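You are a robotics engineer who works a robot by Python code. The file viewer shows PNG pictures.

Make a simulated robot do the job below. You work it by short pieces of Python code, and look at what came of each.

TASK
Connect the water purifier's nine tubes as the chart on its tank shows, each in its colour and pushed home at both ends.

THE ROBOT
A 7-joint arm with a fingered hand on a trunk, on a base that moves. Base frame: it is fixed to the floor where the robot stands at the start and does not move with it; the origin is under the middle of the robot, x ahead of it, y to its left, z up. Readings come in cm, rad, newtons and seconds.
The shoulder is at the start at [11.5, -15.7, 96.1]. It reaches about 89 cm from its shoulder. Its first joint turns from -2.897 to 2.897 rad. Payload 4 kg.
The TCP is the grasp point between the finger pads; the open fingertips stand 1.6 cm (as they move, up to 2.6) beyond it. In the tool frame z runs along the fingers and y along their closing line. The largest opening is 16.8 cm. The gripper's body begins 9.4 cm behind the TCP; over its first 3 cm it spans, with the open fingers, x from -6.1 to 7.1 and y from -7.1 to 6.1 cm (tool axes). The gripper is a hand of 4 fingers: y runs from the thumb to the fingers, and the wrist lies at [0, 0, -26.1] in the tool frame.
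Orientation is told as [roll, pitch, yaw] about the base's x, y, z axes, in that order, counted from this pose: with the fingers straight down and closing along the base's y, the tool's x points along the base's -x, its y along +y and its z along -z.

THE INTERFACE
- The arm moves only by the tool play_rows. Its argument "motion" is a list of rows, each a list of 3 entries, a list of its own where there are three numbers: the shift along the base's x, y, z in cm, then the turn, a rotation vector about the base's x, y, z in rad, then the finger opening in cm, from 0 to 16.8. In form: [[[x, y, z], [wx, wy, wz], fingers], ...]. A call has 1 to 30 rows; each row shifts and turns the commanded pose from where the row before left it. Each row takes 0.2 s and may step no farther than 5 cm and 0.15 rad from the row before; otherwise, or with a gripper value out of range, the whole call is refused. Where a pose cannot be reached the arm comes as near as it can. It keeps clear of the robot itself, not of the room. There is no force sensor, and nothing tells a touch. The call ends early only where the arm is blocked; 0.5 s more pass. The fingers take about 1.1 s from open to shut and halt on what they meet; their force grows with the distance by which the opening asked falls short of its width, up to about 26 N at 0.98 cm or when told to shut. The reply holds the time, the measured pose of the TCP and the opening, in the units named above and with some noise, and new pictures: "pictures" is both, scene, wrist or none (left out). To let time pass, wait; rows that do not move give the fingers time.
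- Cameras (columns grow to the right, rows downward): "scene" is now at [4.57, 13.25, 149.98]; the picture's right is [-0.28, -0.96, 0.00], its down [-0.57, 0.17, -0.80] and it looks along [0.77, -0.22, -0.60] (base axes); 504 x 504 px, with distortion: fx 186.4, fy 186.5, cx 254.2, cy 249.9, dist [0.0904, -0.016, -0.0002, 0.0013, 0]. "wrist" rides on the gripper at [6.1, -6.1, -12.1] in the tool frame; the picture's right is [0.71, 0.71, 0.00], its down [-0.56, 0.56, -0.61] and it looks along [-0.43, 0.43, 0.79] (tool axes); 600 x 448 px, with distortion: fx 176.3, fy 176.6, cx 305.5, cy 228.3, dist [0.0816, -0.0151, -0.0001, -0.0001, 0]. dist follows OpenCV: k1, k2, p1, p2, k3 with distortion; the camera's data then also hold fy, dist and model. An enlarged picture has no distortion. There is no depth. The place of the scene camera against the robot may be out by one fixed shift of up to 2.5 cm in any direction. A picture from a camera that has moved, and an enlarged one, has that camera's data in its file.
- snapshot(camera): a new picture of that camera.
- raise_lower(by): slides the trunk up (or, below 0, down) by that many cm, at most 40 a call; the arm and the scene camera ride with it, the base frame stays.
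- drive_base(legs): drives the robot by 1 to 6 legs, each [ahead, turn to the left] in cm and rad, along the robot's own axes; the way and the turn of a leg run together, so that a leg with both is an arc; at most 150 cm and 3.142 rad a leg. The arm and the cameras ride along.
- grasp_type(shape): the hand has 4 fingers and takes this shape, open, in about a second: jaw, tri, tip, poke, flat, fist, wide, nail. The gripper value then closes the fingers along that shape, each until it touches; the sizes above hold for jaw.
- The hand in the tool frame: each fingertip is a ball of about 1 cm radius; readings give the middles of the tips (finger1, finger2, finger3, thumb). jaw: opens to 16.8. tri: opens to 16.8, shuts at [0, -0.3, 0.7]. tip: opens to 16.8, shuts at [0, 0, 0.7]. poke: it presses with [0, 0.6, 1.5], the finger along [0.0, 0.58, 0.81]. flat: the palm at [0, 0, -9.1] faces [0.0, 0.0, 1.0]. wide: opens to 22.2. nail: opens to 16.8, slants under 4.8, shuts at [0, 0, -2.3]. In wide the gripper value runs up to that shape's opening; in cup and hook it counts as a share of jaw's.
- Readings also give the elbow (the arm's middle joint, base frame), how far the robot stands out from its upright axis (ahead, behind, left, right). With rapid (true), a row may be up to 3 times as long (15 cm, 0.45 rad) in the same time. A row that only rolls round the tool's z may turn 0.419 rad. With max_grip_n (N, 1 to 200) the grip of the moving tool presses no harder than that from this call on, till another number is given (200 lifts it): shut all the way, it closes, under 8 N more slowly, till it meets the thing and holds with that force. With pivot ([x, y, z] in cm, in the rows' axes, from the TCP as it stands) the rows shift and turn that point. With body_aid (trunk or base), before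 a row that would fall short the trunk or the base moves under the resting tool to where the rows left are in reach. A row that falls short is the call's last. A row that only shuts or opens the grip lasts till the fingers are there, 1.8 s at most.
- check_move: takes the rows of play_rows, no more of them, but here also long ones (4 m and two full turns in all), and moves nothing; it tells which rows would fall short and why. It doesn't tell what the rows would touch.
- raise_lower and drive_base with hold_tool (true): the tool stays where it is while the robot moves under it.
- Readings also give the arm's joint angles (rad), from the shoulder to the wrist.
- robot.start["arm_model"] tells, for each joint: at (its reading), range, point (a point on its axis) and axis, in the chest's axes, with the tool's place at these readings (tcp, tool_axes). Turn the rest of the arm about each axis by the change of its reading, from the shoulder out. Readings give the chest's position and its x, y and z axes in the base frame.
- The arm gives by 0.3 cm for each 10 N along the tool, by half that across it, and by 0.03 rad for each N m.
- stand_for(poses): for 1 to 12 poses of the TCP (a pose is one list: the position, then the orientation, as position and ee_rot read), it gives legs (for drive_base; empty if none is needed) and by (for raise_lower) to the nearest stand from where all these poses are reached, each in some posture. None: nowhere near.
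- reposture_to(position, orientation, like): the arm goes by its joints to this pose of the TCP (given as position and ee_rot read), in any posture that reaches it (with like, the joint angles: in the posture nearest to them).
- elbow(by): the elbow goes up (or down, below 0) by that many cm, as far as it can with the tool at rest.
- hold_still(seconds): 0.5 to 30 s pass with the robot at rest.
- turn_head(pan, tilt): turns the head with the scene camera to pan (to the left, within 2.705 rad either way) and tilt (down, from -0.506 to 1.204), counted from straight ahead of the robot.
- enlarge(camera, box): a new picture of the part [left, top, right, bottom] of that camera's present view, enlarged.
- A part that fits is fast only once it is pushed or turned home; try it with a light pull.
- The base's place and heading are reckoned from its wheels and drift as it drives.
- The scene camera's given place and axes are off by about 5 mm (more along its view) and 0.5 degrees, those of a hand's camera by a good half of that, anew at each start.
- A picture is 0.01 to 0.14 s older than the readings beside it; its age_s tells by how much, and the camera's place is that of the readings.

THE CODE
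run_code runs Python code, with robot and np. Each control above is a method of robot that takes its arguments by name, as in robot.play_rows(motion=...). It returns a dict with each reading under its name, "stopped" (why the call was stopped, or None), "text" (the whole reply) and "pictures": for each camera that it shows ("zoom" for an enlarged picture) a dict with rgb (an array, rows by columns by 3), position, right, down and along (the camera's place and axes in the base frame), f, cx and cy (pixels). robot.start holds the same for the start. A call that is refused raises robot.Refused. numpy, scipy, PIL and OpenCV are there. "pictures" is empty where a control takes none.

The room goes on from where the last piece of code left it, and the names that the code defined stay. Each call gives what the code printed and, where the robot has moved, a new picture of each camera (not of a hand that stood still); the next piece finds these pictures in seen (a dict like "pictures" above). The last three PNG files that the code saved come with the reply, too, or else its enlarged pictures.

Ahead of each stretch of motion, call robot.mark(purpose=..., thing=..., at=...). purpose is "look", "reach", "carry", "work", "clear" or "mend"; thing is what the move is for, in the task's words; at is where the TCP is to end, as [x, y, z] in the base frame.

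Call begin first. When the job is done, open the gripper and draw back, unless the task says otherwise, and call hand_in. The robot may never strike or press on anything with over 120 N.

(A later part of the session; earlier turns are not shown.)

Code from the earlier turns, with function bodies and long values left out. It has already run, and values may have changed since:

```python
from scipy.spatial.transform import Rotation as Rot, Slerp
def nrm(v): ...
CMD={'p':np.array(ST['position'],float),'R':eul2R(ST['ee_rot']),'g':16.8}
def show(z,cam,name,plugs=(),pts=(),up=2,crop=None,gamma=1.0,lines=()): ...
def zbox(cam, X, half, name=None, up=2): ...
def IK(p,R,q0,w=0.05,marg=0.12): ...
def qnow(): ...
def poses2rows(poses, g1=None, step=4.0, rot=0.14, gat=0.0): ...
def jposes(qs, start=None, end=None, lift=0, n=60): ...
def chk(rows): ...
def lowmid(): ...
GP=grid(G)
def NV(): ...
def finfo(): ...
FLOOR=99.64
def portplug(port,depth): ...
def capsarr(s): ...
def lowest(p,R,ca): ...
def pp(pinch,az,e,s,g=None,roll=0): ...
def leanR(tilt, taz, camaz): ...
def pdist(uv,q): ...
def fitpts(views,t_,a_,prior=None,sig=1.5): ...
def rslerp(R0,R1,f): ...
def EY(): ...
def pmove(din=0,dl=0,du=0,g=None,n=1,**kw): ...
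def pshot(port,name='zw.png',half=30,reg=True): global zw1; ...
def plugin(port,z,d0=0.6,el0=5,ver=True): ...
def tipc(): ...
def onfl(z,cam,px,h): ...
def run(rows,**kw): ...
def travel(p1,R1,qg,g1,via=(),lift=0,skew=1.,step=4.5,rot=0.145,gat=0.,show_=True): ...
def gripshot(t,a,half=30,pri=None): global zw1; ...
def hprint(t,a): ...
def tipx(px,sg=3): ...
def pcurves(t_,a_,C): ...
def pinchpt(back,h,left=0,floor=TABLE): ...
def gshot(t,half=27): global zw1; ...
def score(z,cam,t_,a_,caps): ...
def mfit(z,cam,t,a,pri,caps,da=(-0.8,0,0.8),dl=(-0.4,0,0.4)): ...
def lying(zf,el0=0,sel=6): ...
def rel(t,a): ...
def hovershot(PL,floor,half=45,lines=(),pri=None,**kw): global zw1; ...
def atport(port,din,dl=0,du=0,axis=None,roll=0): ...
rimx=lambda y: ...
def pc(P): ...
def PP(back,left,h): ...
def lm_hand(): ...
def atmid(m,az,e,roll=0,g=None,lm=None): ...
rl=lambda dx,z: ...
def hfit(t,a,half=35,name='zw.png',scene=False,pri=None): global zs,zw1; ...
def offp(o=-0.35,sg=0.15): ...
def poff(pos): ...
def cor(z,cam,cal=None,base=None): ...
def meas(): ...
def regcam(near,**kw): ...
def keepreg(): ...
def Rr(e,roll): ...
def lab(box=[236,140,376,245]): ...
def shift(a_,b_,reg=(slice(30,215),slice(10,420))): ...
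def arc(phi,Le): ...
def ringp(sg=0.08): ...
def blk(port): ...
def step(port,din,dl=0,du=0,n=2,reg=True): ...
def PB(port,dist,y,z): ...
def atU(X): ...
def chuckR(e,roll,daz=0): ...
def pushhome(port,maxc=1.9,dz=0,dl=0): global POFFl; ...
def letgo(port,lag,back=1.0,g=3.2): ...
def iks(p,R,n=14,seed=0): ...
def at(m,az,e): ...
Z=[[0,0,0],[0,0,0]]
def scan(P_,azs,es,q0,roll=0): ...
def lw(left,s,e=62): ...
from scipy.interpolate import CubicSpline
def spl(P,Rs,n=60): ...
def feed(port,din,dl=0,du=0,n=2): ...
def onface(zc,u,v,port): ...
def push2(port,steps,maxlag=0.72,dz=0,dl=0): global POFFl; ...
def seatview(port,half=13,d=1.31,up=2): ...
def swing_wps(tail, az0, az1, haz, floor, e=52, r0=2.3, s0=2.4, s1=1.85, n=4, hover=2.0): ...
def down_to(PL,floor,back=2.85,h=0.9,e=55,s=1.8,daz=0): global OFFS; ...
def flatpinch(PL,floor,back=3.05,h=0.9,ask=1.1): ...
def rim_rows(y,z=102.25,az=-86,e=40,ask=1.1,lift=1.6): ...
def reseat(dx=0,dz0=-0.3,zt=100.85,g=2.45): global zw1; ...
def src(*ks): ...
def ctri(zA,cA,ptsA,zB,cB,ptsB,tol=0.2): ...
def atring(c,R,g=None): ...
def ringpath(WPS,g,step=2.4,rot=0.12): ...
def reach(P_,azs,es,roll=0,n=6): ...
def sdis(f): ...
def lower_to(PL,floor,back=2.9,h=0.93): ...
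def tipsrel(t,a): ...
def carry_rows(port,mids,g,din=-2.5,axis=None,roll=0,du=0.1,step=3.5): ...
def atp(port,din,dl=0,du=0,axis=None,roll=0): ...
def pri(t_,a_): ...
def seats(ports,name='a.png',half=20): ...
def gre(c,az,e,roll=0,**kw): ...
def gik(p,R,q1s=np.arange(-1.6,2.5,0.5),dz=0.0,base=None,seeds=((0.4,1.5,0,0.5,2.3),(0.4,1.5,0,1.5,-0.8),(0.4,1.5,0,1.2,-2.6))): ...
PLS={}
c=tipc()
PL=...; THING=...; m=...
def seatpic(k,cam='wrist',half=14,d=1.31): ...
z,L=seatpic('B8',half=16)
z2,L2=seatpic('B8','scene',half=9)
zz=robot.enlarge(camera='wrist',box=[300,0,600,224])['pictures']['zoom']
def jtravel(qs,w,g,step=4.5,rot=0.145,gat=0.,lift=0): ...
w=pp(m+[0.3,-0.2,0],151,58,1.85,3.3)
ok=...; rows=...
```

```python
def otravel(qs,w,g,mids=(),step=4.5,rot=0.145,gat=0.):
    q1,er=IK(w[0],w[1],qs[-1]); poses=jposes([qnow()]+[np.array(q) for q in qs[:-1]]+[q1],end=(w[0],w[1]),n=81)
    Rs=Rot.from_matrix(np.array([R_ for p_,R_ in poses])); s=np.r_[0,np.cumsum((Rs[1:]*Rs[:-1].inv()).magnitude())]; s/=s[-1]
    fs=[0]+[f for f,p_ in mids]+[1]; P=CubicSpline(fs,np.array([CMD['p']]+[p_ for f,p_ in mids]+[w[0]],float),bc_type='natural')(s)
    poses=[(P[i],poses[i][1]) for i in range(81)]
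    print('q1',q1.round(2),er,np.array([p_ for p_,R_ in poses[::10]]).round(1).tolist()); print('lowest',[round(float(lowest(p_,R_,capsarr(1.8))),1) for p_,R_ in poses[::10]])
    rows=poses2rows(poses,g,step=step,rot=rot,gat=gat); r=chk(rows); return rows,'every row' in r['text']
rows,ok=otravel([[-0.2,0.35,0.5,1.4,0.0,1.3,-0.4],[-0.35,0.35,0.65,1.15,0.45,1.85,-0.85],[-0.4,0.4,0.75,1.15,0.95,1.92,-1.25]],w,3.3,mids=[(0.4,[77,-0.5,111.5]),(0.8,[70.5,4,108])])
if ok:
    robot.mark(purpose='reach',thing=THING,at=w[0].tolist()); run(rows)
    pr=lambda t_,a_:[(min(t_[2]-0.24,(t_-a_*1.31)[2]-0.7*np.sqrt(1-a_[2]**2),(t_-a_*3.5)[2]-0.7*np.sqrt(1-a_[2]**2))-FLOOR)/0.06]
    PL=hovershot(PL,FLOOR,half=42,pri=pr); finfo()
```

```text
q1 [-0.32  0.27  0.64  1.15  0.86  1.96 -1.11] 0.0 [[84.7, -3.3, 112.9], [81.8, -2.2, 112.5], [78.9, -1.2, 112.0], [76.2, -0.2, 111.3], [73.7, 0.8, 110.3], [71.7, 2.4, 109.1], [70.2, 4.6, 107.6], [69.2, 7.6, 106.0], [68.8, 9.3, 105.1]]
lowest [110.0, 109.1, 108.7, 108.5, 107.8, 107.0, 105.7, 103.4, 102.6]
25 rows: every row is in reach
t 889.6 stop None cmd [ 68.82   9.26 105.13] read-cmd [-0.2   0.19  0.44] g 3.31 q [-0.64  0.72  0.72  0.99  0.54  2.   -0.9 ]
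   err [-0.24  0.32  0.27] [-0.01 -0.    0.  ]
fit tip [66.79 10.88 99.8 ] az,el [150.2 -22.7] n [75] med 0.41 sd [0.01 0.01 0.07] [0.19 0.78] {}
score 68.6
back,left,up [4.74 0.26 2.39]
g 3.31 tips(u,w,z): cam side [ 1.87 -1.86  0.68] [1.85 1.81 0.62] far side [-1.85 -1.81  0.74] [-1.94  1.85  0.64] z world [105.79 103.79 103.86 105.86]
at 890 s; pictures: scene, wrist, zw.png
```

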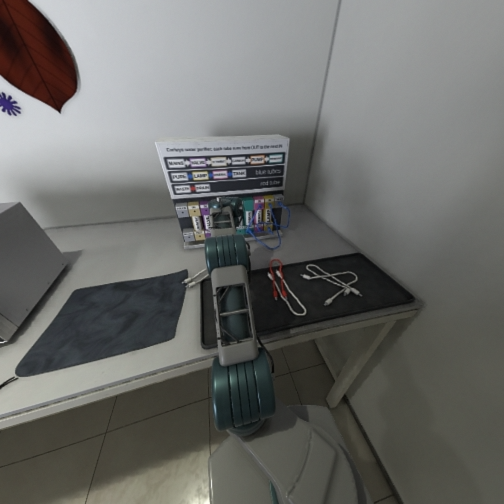

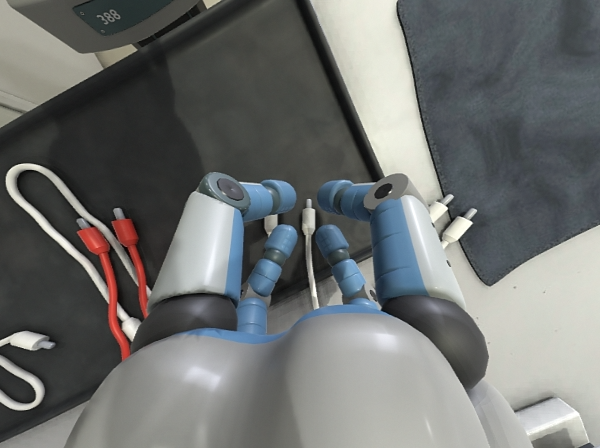

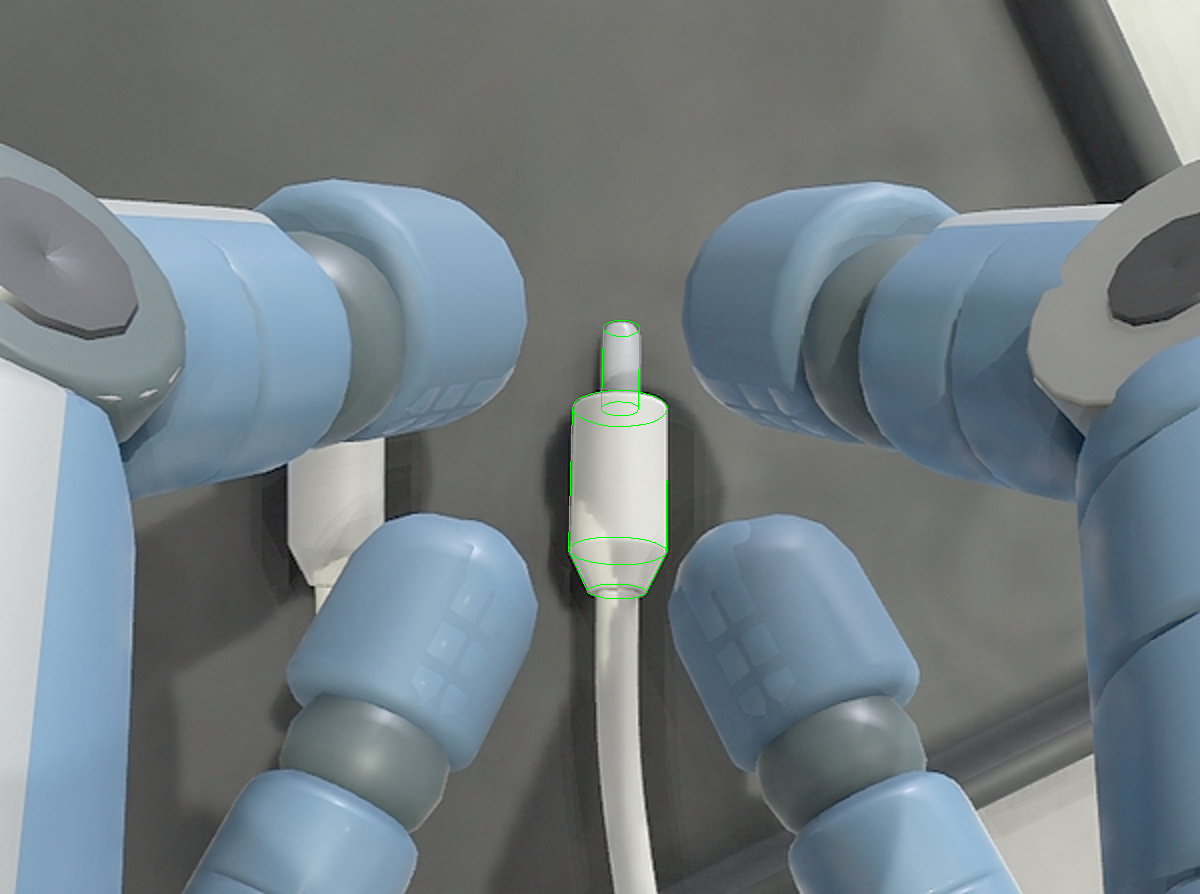

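```python
t,a=PL; l=nrm(np.cross([0,0,1],a)); n_=np.cross(a,l); ax=t-a*3.4; m=ax-n_*(ax[2]-100.5)/n_[2]; print(m,(ax[2]-100.5)/n_[2])
d=m-lowmid(); rows=[[(d*[1,1,0.3]).tolist(),[0,0,0],3.1],[[0,0,d[2]*0.35],[0,0,0],3.1],[[0,0,d[2]*0.22],[0,0,0],3.1],[[0,0,d[2]*0.13],[0,0,0],3.1]]
for r_ in rows: r_[2]=3.3
r=chk(rows)
if 'every row' in r['text']:
    run(rows,max_grip_n=8); print(lowmid()); PL=hovershot(PL,FLOOR,half=30,pri=pr,da=(0,),dl=(-0.15,0,0.15)); finfo(); tipsrel(*PL)
```

```text
[ 69.73   9.19 100.5 ] 0.6586485997845131
4 rows: every row is in reach
t 891.1 stop None cmd [ 68.89   9.51 101.81] read-cmd [-0.14  0.35  0.44] g 3.34 q [-0.7   0.77  0.79  0.99  0.64  1.94 -1.  ]
   err [-0.35  0.29  0.4 ] [-0.01 -0.    0.  ]
[ 69.51   9.21 100.76]
fit tip [66.67 10.71 99.85] az,el [150.3 -22.2] n [74] med 0.33 sd [0.01 0.01 0.04] [0.15 0.56] {}
score 67.1
back,left,up [ 3.31 -0.1  -0.37]
g 3.34 tips(u,w,z): cam side [ 1.87 -1.86  0.68] [1.85 1.81 0.62] far side [-1.71 -1.73  0.55] [-1.74  1.81  0.71] z world [102.59 100.82 100.7  102.67]
tips back,left,up [[1.12, -1.97, 2.5], [3.34, -1.87, -0.32], [3.29, 1.66, -0.43], [1.25, 1.7, 2.53]] dist [3.18 1.9  1.72 3.04]
at 891 s; pictures: scene, wrist, zw.png
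```

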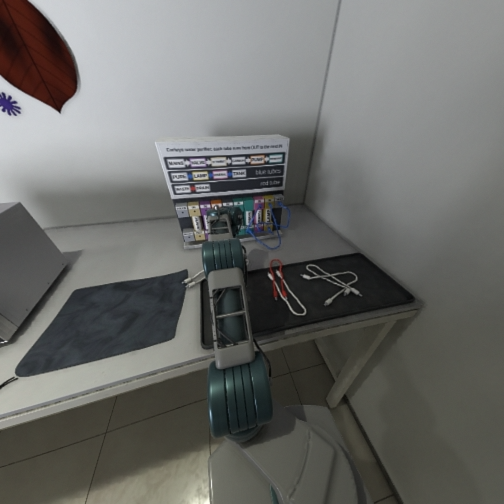

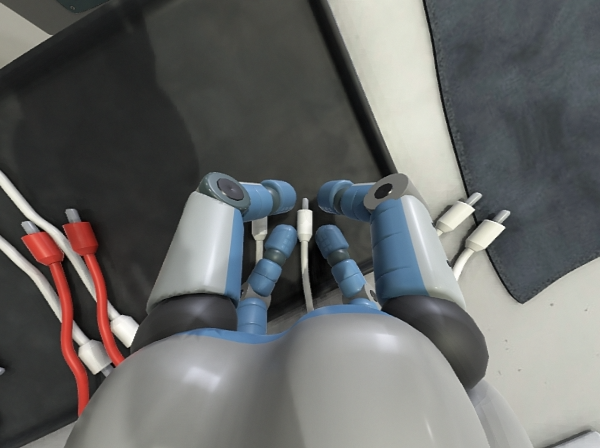

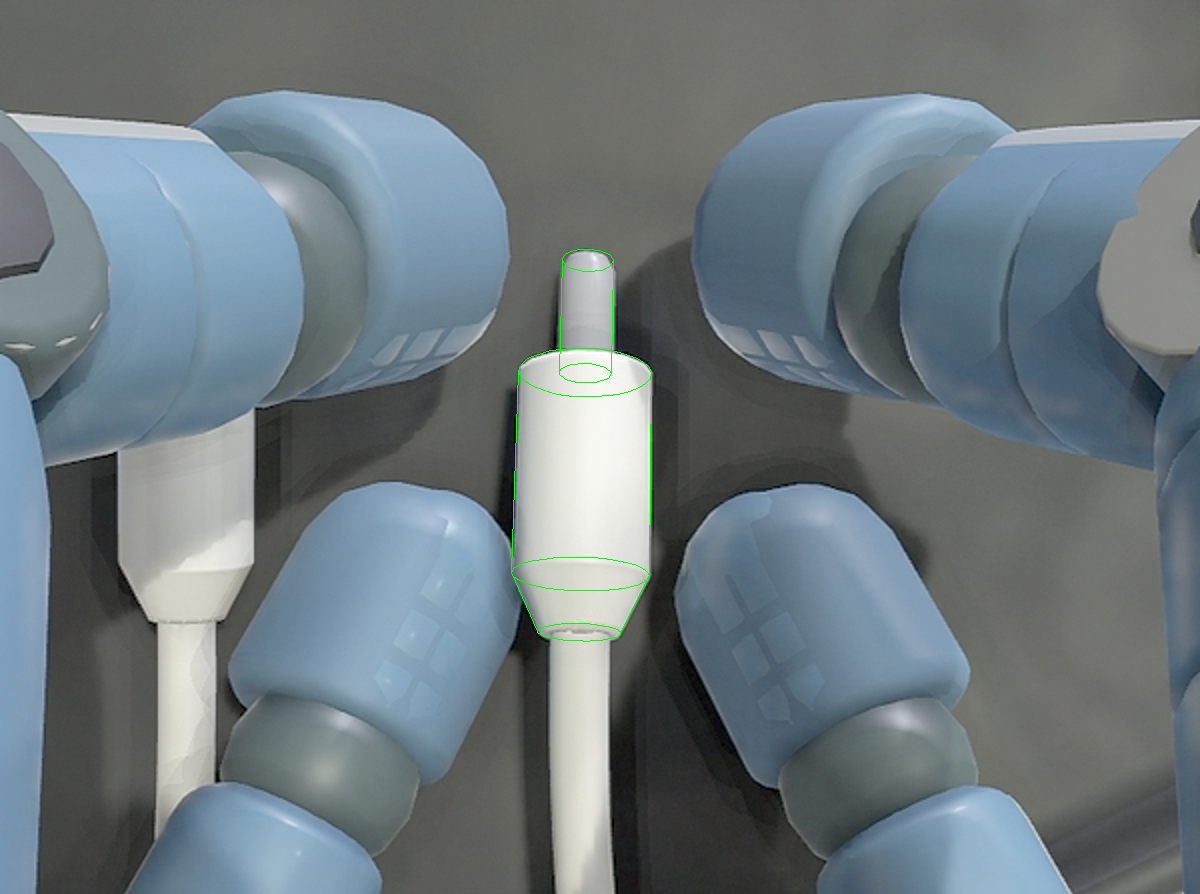

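```python
t,a=PL; ah=nrm(a*[1,1,0]); l=np.cross([0,0,1],ah)
run([[(l*0.12-ah*0.2+[0,0,-0.3]).tolist(),[0,0,0],3.3]],max_grip_n=3,quiet=True); tipsrel(t,a); print(lowmid())
run([[[0,0,-0.05],[0,0,0],2.75],[[0,0,-0.15],[0,0,0],2.75]],max_grip_n=3,quiet=True); print(lowmid())
PL=hovershot(PL,FLOOR,half=30,pri=pr,da=(0,),dl=(-0.15,0,0.15)); finfo(); tipsrel(*PL)
```

```text
tips back,left,up [[1.16, -2.02, 2.35], [3.38, -1.95, -0.47], [3.45, 1.54, -0.5], [1.3, 1.64, 2.36]] dist [3.1  2.   1.62 2.87]
[ 69.68   9.22 100.7 ]
[ 69.59   9.1  100.69]
fit tip [66.74 10.85 99.86] az,el [149.7 -22.6] n [46] med 0.62 sd [0.01 0.01 0.05] [0.22 0.63] {}
score 40.1
back,left,up [ 3.41  0.07 -0.52]
g 2.98 tips(u,w,z): cam side [ 1.28 -1.44  0.54] [1.56 1.56 0.51] far side [-1.45 -1.36  0.53] [-1.49  1.49  0.45] z world [102.07 100.65 100.72 102.27]
tips back,left,up [[1.71, -1.38, 1.69], [3.32, -1.36, -0.52], [3.49, 1.49, -0.51], [1.66, 1.62, 1.92]] dist [2.18 1.45 1.58 2.51]
at 894 s; pictures: scene, wrist, zw.png
```

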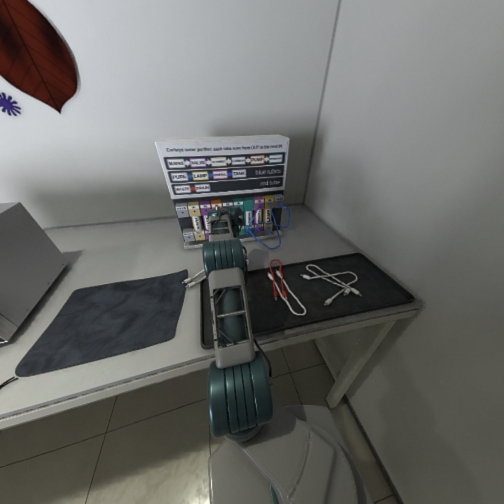

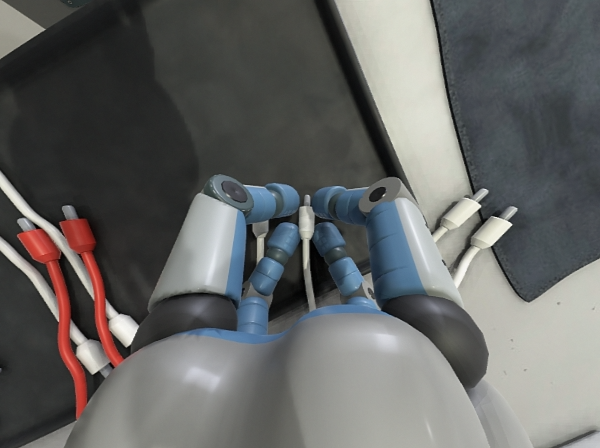

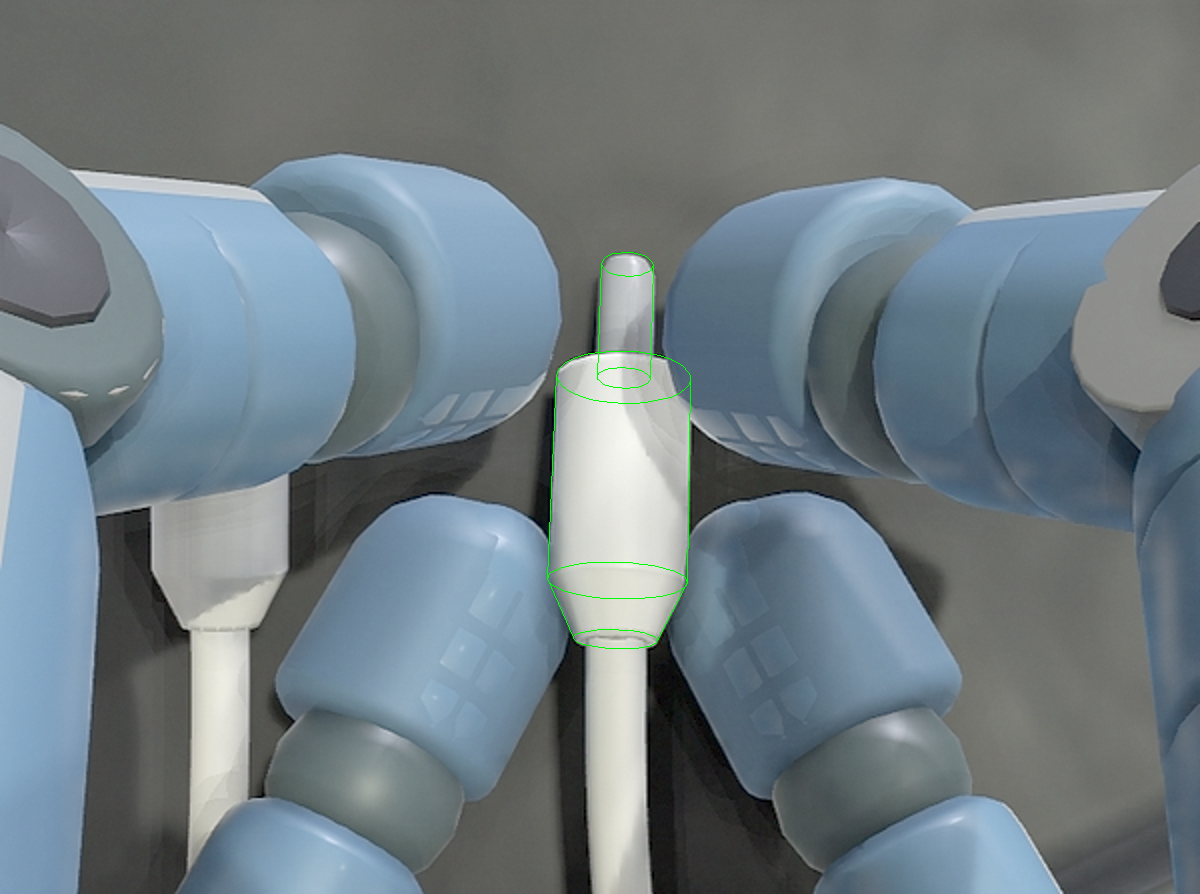

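```python
run([[(ah*0.17+[0,0,0.1]).tolist(),[0,0,0],2.75]],max_grip_n=3,quiet=True)
run([Z+[2.1]],max_grip_n=3,quiet=True); finfo(); gshot(lowmid()+[0,0,0.3],30).save('a.png')
run([Z+[1.5]],max_grip_n=6,quiet=True); finfo(); gshot(lowmid()+[0,0,0.3],30)
```

```text
g 2.98 tips(u,w,z): cam side [ 1.28 -1.44  0.54] [1.56 1.56 0.51] far side [-1.39 -1.44  0.52] [-1.49  1.49  0.45] z world [102.   100.62 100.66 102.2 ]
g 2.69 tips(u,w,z): cam side [ 0.98 -0.97  0.23] [1.34 1.33 0.42] far side [-1.34 -1.32  0.56] [-1.4   1.39  0.42] z world [102.03 100.53 100.65 102.09]
at 907 s; pictures: scene, wrist, a.png, zw.png
```

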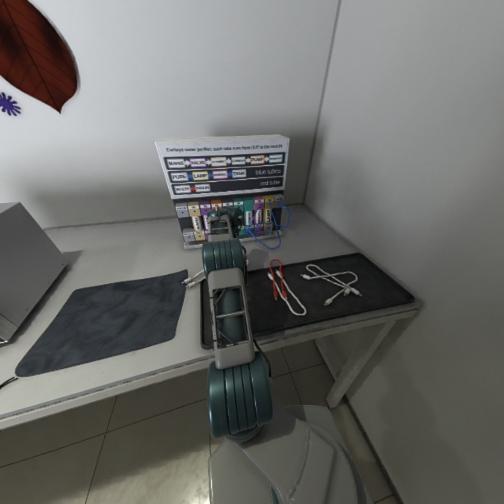

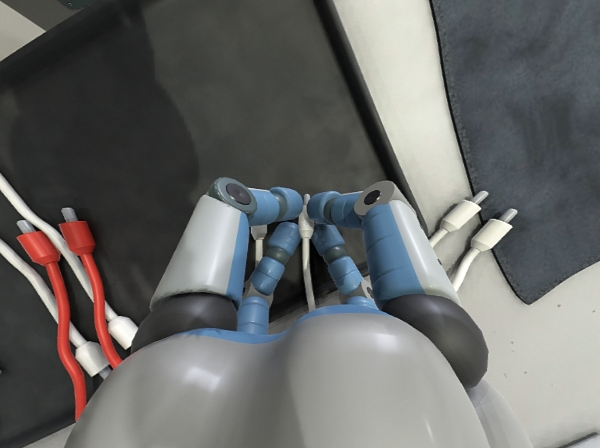

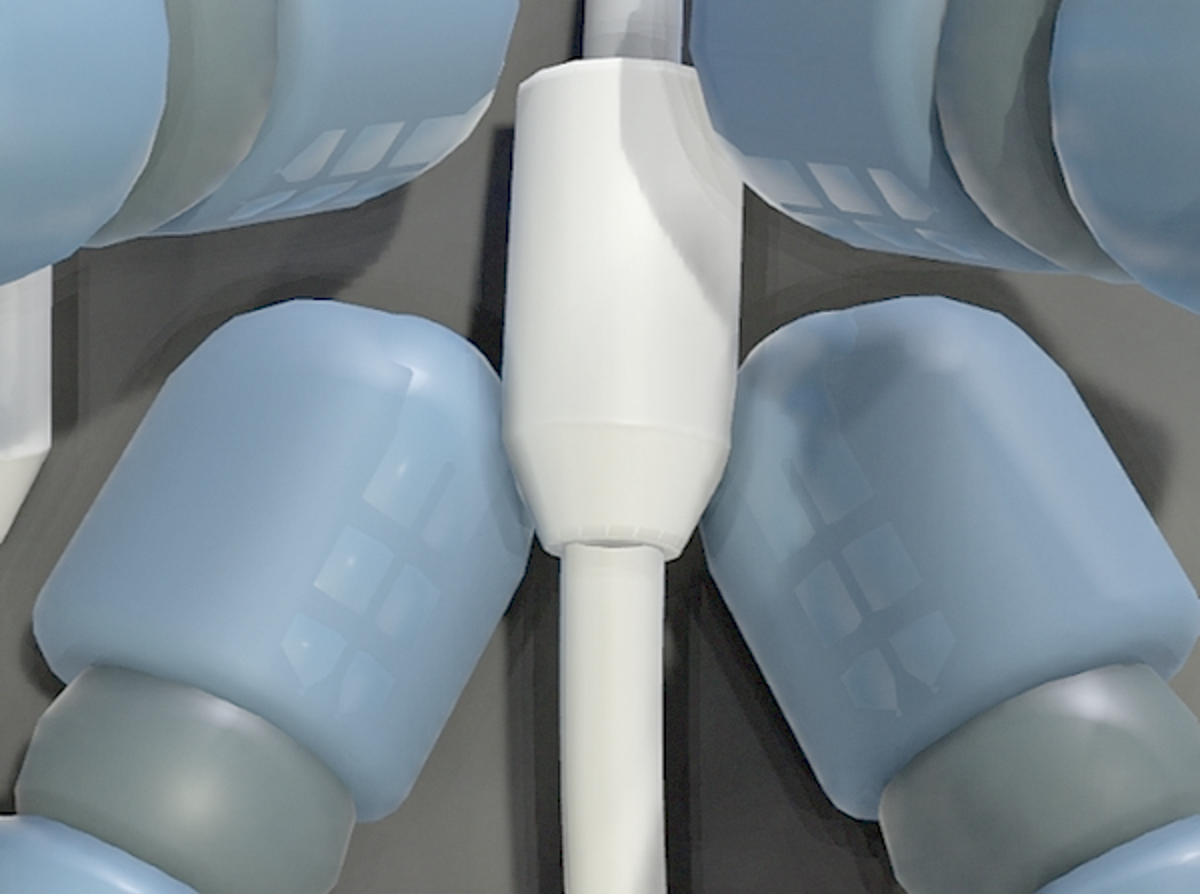

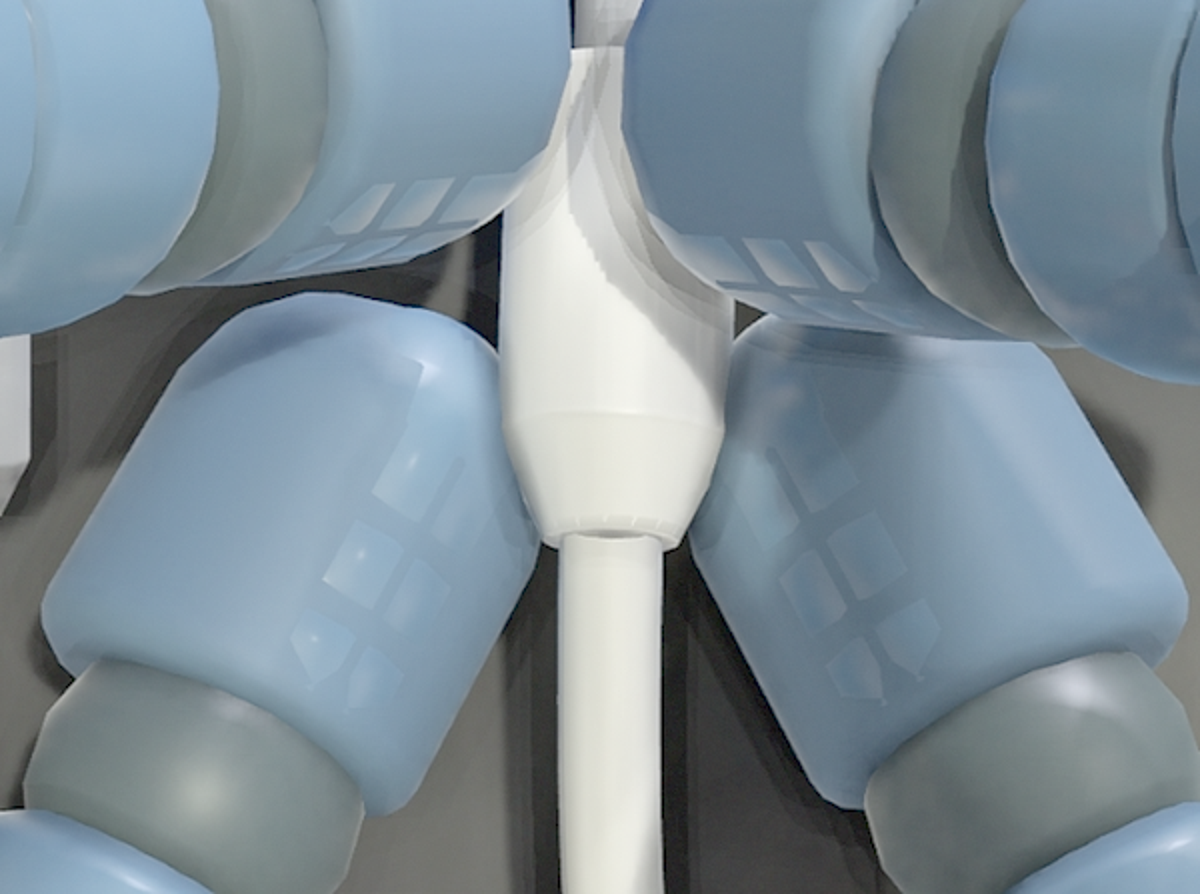

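```python
robot.mark(purpose='carry',thing=THING,at=(CMD['p']+[0,0,1.5]).tolist())
run([Z+[0.7],[[0,0,0.7],[0,0,0],0.7],[[0,0,0.8],[0,0,0],0.7]],max_grip_n=14); finfo(); gshot(tipc(),30)
```

```text
t 912.6 stop None cmd [ 68.86   9.39 102.91] read-cmd [-0.41  0.38  0.36] g 2.63 q [-0.68  0.74  0.76  1.    0.61  1.96 -0.97]
   err [-0.24  0.39  0.51] [-0.01  0.    0.  ]
g 2.63 tips(u,w,z): cam side [ 0.55 -0.52  0.06] [0.9  0.9  0.02] far side [-1.26 -1.29  0.5 ] [-1.42  1.36  0.5 ] z world [103.64 102.3  102.25 103.87]
at 913 s; pictures: scene, wrist, zw.png
```

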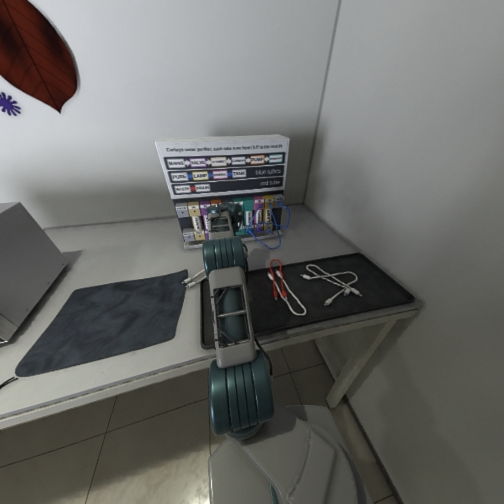

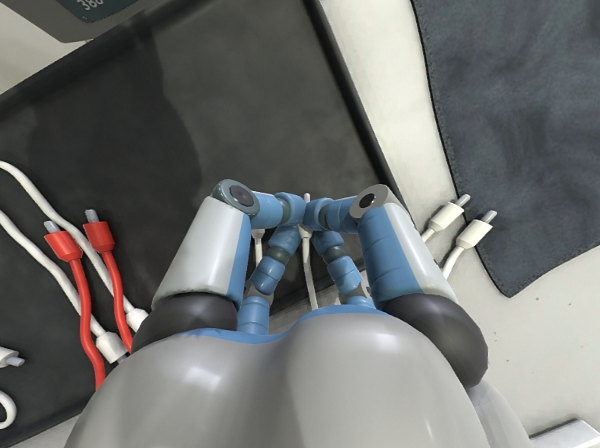

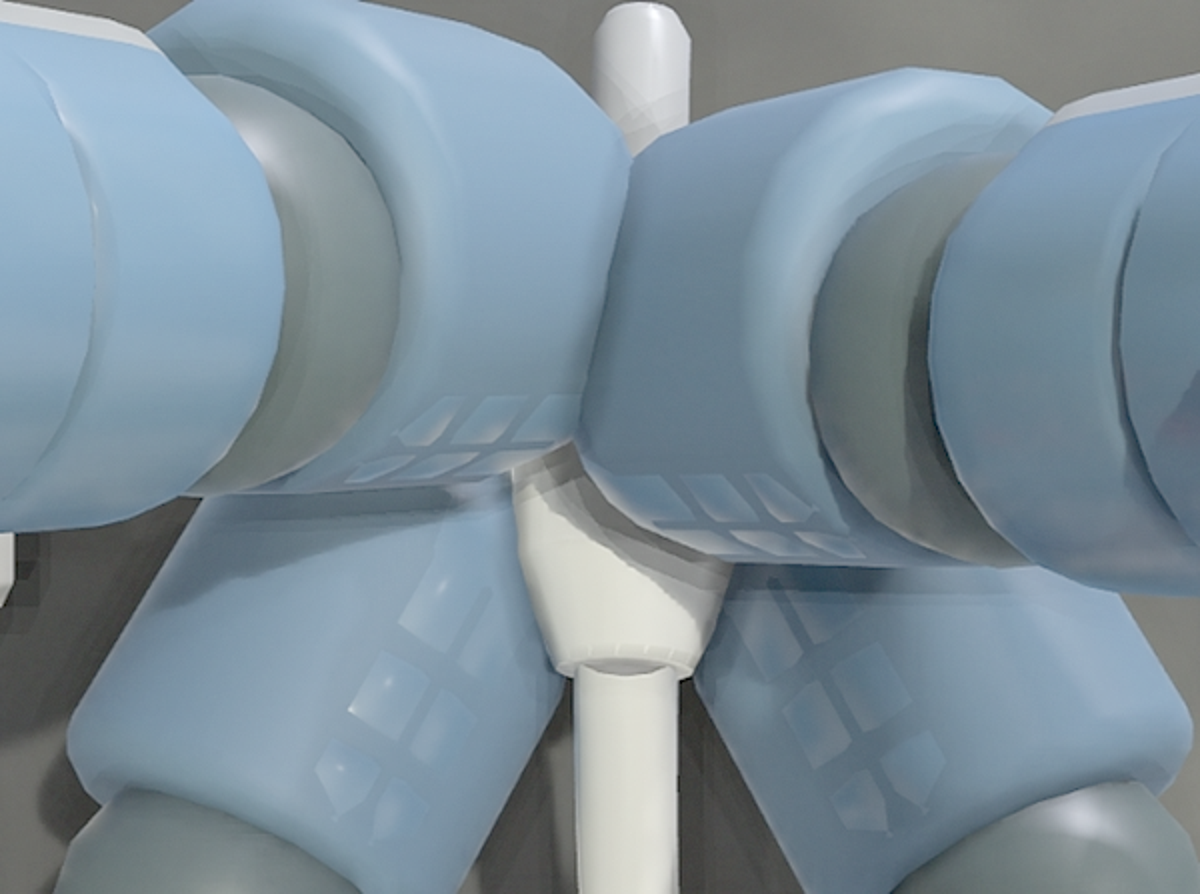

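```python
import inspect
for n in ['meas','sync','mkrows','play','run','chk','IK','gik','gre','reach','qnow','spl','poses2rows','jposes','travel','jtravel','otravel']:
    try:
        print(src(n) if isinstance(src(n),str) else '')
    except Exception as e:
        print(n,'ERR',e)
```

```text
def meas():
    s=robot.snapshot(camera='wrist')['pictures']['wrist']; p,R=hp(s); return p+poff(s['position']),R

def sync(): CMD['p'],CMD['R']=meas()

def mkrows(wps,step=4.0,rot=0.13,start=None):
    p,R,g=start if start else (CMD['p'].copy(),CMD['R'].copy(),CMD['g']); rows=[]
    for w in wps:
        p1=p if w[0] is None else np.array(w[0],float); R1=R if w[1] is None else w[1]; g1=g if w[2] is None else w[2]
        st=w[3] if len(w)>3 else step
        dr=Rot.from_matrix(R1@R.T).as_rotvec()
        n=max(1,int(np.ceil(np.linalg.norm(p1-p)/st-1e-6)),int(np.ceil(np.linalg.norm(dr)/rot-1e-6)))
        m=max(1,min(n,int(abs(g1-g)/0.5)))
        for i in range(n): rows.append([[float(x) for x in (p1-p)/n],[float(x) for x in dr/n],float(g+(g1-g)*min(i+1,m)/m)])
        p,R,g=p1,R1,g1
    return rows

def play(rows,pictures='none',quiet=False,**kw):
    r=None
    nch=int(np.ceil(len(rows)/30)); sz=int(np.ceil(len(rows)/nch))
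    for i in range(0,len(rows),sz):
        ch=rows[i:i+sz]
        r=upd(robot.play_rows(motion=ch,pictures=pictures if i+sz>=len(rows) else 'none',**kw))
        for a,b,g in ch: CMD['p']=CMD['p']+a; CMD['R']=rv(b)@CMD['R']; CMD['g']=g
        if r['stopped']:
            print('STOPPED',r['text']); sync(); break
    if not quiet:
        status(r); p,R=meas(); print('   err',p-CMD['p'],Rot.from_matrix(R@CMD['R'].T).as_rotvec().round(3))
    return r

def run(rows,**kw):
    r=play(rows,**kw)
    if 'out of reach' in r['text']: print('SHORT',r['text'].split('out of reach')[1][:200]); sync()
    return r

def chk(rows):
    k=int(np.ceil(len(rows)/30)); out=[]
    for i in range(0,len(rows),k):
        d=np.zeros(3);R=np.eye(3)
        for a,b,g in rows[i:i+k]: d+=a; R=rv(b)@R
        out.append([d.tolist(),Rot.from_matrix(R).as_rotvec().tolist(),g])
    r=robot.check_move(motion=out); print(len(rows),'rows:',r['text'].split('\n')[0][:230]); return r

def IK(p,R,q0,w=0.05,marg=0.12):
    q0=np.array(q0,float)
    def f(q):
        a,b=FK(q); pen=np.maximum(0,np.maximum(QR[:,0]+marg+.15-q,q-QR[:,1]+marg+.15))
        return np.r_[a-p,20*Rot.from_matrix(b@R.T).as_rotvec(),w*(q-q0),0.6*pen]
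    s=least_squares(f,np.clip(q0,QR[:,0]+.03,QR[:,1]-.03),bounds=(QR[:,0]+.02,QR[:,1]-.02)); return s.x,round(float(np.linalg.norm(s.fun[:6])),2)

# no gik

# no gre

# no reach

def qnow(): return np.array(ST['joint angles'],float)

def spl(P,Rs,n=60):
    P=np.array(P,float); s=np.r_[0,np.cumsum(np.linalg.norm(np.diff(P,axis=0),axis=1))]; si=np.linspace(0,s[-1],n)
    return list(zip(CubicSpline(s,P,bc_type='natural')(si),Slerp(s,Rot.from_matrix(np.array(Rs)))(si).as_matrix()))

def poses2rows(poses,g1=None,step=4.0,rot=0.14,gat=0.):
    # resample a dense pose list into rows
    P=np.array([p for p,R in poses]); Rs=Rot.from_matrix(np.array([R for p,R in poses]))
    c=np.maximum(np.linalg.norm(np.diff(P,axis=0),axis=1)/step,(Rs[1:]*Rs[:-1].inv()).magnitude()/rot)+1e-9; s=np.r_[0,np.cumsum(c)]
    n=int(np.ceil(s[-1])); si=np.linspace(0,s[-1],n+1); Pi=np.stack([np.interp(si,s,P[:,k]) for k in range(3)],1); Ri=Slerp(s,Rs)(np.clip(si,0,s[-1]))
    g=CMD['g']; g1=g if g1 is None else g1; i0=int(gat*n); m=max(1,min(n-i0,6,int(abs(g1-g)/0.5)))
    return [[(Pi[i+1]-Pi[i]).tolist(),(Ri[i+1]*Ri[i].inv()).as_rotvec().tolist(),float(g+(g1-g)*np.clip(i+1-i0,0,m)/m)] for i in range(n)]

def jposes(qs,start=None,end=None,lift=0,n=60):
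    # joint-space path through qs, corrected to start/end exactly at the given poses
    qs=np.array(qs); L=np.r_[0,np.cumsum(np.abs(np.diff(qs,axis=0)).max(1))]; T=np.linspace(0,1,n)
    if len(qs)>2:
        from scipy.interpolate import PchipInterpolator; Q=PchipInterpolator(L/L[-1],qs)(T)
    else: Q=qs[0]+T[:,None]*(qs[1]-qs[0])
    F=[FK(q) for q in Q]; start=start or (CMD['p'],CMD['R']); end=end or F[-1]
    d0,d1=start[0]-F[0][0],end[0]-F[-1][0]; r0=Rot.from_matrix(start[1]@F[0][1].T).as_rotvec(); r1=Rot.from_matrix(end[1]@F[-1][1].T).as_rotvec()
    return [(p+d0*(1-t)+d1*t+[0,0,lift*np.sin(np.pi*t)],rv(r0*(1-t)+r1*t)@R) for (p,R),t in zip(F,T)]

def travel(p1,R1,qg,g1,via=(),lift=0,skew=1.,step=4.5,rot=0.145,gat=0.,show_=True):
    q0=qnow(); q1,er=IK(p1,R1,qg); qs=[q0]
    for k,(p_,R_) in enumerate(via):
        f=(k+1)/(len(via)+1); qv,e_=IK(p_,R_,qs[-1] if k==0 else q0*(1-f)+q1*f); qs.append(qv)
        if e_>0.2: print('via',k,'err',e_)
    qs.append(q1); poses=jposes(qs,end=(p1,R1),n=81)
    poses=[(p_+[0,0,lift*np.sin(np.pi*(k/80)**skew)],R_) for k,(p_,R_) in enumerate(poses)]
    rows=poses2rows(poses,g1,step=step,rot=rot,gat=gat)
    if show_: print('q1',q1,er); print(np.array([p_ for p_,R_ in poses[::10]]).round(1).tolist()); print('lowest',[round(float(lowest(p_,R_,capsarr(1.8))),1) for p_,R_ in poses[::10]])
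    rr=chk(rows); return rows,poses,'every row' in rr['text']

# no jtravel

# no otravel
at 913 s; pictures: none, as the robot has not moved
```

```python
def sh(names):
    for n in names:
        try:
            s=src(n)
            if isinstance(s,str): print(s)
        except Exception as e:
            print(n,'ERR',e)
print(src('src'))
import types
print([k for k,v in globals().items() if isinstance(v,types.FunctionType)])
```

```text
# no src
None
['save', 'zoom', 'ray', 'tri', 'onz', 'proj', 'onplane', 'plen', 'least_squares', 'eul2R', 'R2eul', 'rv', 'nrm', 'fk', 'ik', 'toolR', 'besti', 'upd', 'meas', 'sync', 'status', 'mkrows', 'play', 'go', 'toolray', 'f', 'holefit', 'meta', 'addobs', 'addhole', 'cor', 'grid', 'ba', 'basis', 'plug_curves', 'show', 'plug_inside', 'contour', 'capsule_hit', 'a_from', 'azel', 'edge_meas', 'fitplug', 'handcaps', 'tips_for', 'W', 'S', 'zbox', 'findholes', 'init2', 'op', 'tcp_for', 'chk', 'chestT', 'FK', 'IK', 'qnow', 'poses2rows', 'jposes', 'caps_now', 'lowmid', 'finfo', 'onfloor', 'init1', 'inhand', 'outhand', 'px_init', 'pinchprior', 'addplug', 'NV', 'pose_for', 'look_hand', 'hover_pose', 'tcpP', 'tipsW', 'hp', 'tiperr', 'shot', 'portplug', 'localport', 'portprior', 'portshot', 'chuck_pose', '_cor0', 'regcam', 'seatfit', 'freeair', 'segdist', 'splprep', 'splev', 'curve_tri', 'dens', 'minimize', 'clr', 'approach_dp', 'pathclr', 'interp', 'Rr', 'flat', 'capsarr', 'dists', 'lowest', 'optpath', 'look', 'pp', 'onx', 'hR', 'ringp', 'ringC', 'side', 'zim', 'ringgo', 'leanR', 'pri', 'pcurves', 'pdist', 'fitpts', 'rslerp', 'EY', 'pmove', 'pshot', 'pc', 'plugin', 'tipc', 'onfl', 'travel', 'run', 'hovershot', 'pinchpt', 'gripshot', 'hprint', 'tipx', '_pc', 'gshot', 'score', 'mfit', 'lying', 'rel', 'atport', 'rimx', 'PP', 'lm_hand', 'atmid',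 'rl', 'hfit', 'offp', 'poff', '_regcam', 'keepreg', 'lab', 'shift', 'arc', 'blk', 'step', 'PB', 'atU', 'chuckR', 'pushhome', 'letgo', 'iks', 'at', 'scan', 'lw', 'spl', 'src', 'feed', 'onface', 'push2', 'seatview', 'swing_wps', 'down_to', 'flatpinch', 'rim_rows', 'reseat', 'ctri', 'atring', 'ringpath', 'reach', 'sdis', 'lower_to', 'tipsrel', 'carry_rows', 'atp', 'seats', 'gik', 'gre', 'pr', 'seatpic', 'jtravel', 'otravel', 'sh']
at 913 s; pictures: none, as the robot has not moved
```

```python
for n in ['ringpath','atring','toolR','hR','rslerp','pp','atmid','finfo','lowmid','tipsW','tipc','tipsrel','caps_now','ctri','onfl','onx','ray','proj','cor','zbox','side','show']:
    src(n)
```

```text
# no ringpath
# no atring
# no tipsW
# no tipsrel
# no ctri
at 913 s; pictures: none, as the robot has not moved
```

```python
for n in ['fitplug','mfit','lying','hovershot','rel','gshot','fitpts','offp','ringp','hprint','outhand','down_to','lower_to','rim_rows','reseat']:
    src(n)
```

```text
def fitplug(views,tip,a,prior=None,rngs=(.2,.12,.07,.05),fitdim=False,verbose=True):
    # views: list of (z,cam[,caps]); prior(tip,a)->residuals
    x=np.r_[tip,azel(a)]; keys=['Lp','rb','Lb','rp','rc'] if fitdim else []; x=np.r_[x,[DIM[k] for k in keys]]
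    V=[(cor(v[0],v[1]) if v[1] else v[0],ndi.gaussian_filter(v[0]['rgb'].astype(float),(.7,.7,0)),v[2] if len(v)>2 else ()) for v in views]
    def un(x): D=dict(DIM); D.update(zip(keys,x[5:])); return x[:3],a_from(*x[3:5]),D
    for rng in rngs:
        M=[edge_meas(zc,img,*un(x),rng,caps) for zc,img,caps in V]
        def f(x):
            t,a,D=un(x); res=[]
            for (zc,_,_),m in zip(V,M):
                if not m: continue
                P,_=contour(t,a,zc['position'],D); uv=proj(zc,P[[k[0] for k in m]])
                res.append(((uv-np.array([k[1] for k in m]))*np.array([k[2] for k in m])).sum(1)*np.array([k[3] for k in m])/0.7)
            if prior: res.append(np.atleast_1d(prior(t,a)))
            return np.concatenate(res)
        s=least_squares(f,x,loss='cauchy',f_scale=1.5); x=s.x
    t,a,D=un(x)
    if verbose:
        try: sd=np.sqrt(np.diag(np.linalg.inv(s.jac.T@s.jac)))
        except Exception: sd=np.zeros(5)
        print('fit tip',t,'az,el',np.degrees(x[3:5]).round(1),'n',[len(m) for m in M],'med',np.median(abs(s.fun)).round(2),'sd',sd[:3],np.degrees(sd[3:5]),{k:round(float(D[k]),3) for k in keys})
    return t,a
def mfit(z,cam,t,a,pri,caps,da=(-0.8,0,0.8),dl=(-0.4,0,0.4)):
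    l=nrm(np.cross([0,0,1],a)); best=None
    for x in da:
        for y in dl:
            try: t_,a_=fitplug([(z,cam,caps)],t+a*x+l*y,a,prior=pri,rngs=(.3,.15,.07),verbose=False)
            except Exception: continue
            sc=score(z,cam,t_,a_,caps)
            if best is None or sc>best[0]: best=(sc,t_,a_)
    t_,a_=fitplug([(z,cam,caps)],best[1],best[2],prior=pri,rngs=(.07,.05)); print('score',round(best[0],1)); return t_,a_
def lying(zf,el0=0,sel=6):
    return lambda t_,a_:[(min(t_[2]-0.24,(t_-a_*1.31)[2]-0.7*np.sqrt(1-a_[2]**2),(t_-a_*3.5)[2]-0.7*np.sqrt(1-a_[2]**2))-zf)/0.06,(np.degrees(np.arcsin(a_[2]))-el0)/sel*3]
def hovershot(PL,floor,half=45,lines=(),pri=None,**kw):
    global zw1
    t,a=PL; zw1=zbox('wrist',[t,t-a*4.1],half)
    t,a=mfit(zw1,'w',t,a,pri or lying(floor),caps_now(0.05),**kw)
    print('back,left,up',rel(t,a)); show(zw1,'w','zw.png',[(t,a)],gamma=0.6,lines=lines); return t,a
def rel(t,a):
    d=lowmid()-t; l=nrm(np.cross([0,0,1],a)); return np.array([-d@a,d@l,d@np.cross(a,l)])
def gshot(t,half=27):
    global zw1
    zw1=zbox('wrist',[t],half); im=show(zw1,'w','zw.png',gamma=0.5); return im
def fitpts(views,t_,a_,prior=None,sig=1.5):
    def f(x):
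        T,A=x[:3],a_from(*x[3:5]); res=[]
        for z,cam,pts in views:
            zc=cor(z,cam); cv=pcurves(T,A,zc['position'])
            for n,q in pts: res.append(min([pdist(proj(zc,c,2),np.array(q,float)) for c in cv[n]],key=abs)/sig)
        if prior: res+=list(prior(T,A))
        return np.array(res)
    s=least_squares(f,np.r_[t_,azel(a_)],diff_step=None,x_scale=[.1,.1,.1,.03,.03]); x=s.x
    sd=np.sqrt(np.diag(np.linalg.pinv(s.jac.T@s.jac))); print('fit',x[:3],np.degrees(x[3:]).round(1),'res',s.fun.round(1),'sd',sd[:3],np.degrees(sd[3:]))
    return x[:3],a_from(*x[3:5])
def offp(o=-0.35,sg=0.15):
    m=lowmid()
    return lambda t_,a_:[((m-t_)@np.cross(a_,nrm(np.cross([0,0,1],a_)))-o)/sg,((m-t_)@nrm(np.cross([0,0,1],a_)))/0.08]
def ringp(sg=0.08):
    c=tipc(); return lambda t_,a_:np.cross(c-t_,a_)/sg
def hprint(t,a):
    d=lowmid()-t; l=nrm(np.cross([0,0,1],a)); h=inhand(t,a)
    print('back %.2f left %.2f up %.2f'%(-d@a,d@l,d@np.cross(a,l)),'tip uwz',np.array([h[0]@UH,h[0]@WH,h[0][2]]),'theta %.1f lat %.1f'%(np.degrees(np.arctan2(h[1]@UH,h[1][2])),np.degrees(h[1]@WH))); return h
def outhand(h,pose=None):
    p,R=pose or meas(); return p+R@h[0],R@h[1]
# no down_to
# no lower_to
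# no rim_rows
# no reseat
at 913 s; pictures: none, as the robot has not moved
```

```python
for n in ['carry_rows','atport','atp','pmove','feed','pshot','tiperr','chuck_pose','push2','letgo','seatfit','seats','seatpic','portplug','regcam','keepreg','portshot','localport']:
    src(n)
```

```text
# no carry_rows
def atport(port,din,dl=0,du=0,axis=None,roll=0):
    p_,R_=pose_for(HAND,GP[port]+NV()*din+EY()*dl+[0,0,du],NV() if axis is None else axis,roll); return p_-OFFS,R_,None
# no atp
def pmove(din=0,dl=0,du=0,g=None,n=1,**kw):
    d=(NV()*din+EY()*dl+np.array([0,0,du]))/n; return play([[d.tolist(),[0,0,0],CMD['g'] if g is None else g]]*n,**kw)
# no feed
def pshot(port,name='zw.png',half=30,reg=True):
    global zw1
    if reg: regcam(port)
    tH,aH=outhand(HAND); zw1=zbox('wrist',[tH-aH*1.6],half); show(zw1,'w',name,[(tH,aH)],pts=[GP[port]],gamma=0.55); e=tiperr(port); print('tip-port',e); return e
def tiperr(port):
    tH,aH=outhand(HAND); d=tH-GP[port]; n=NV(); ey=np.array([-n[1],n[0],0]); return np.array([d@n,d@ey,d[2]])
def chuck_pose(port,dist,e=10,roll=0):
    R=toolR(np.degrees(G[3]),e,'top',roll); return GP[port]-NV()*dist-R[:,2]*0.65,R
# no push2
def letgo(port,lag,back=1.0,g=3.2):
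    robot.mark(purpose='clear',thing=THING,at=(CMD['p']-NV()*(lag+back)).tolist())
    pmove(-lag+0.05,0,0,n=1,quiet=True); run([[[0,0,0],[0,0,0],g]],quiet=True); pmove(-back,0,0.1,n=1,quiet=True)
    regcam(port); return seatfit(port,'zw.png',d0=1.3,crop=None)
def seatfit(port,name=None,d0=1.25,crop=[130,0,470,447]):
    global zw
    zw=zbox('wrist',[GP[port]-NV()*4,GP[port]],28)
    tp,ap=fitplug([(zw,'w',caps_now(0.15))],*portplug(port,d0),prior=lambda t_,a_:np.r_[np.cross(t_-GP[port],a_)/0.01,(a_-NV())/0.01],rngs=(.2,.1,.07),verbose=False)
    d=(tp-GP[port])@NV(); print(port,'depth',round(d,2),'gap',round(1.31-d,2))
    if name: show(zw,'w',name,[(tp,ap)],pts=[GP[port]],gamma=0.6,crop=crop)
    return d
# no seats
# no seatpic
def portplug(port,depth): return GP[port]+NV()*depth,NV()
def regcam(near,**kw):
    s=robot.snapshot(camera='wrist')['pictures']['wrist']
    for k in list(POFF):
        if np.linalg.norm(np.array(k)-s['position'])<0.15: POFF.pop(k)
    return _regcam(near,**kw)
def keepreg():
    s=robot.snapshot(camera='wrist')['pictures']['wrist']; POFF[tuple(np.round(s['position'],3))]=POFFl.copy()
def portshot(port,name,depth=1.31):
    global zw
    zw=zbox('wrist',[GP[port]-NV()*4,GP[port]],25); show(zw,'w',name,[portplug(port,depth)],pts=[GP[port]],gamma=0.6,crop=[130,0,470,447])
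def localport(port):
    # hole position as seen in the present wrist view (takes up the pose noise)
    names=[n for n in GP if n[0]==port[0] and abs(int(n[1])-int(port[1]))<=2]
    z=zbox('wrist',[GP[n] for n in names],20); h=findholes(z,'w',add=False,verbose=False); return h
at 913 s; pictures: none, as the robot has not moved
```

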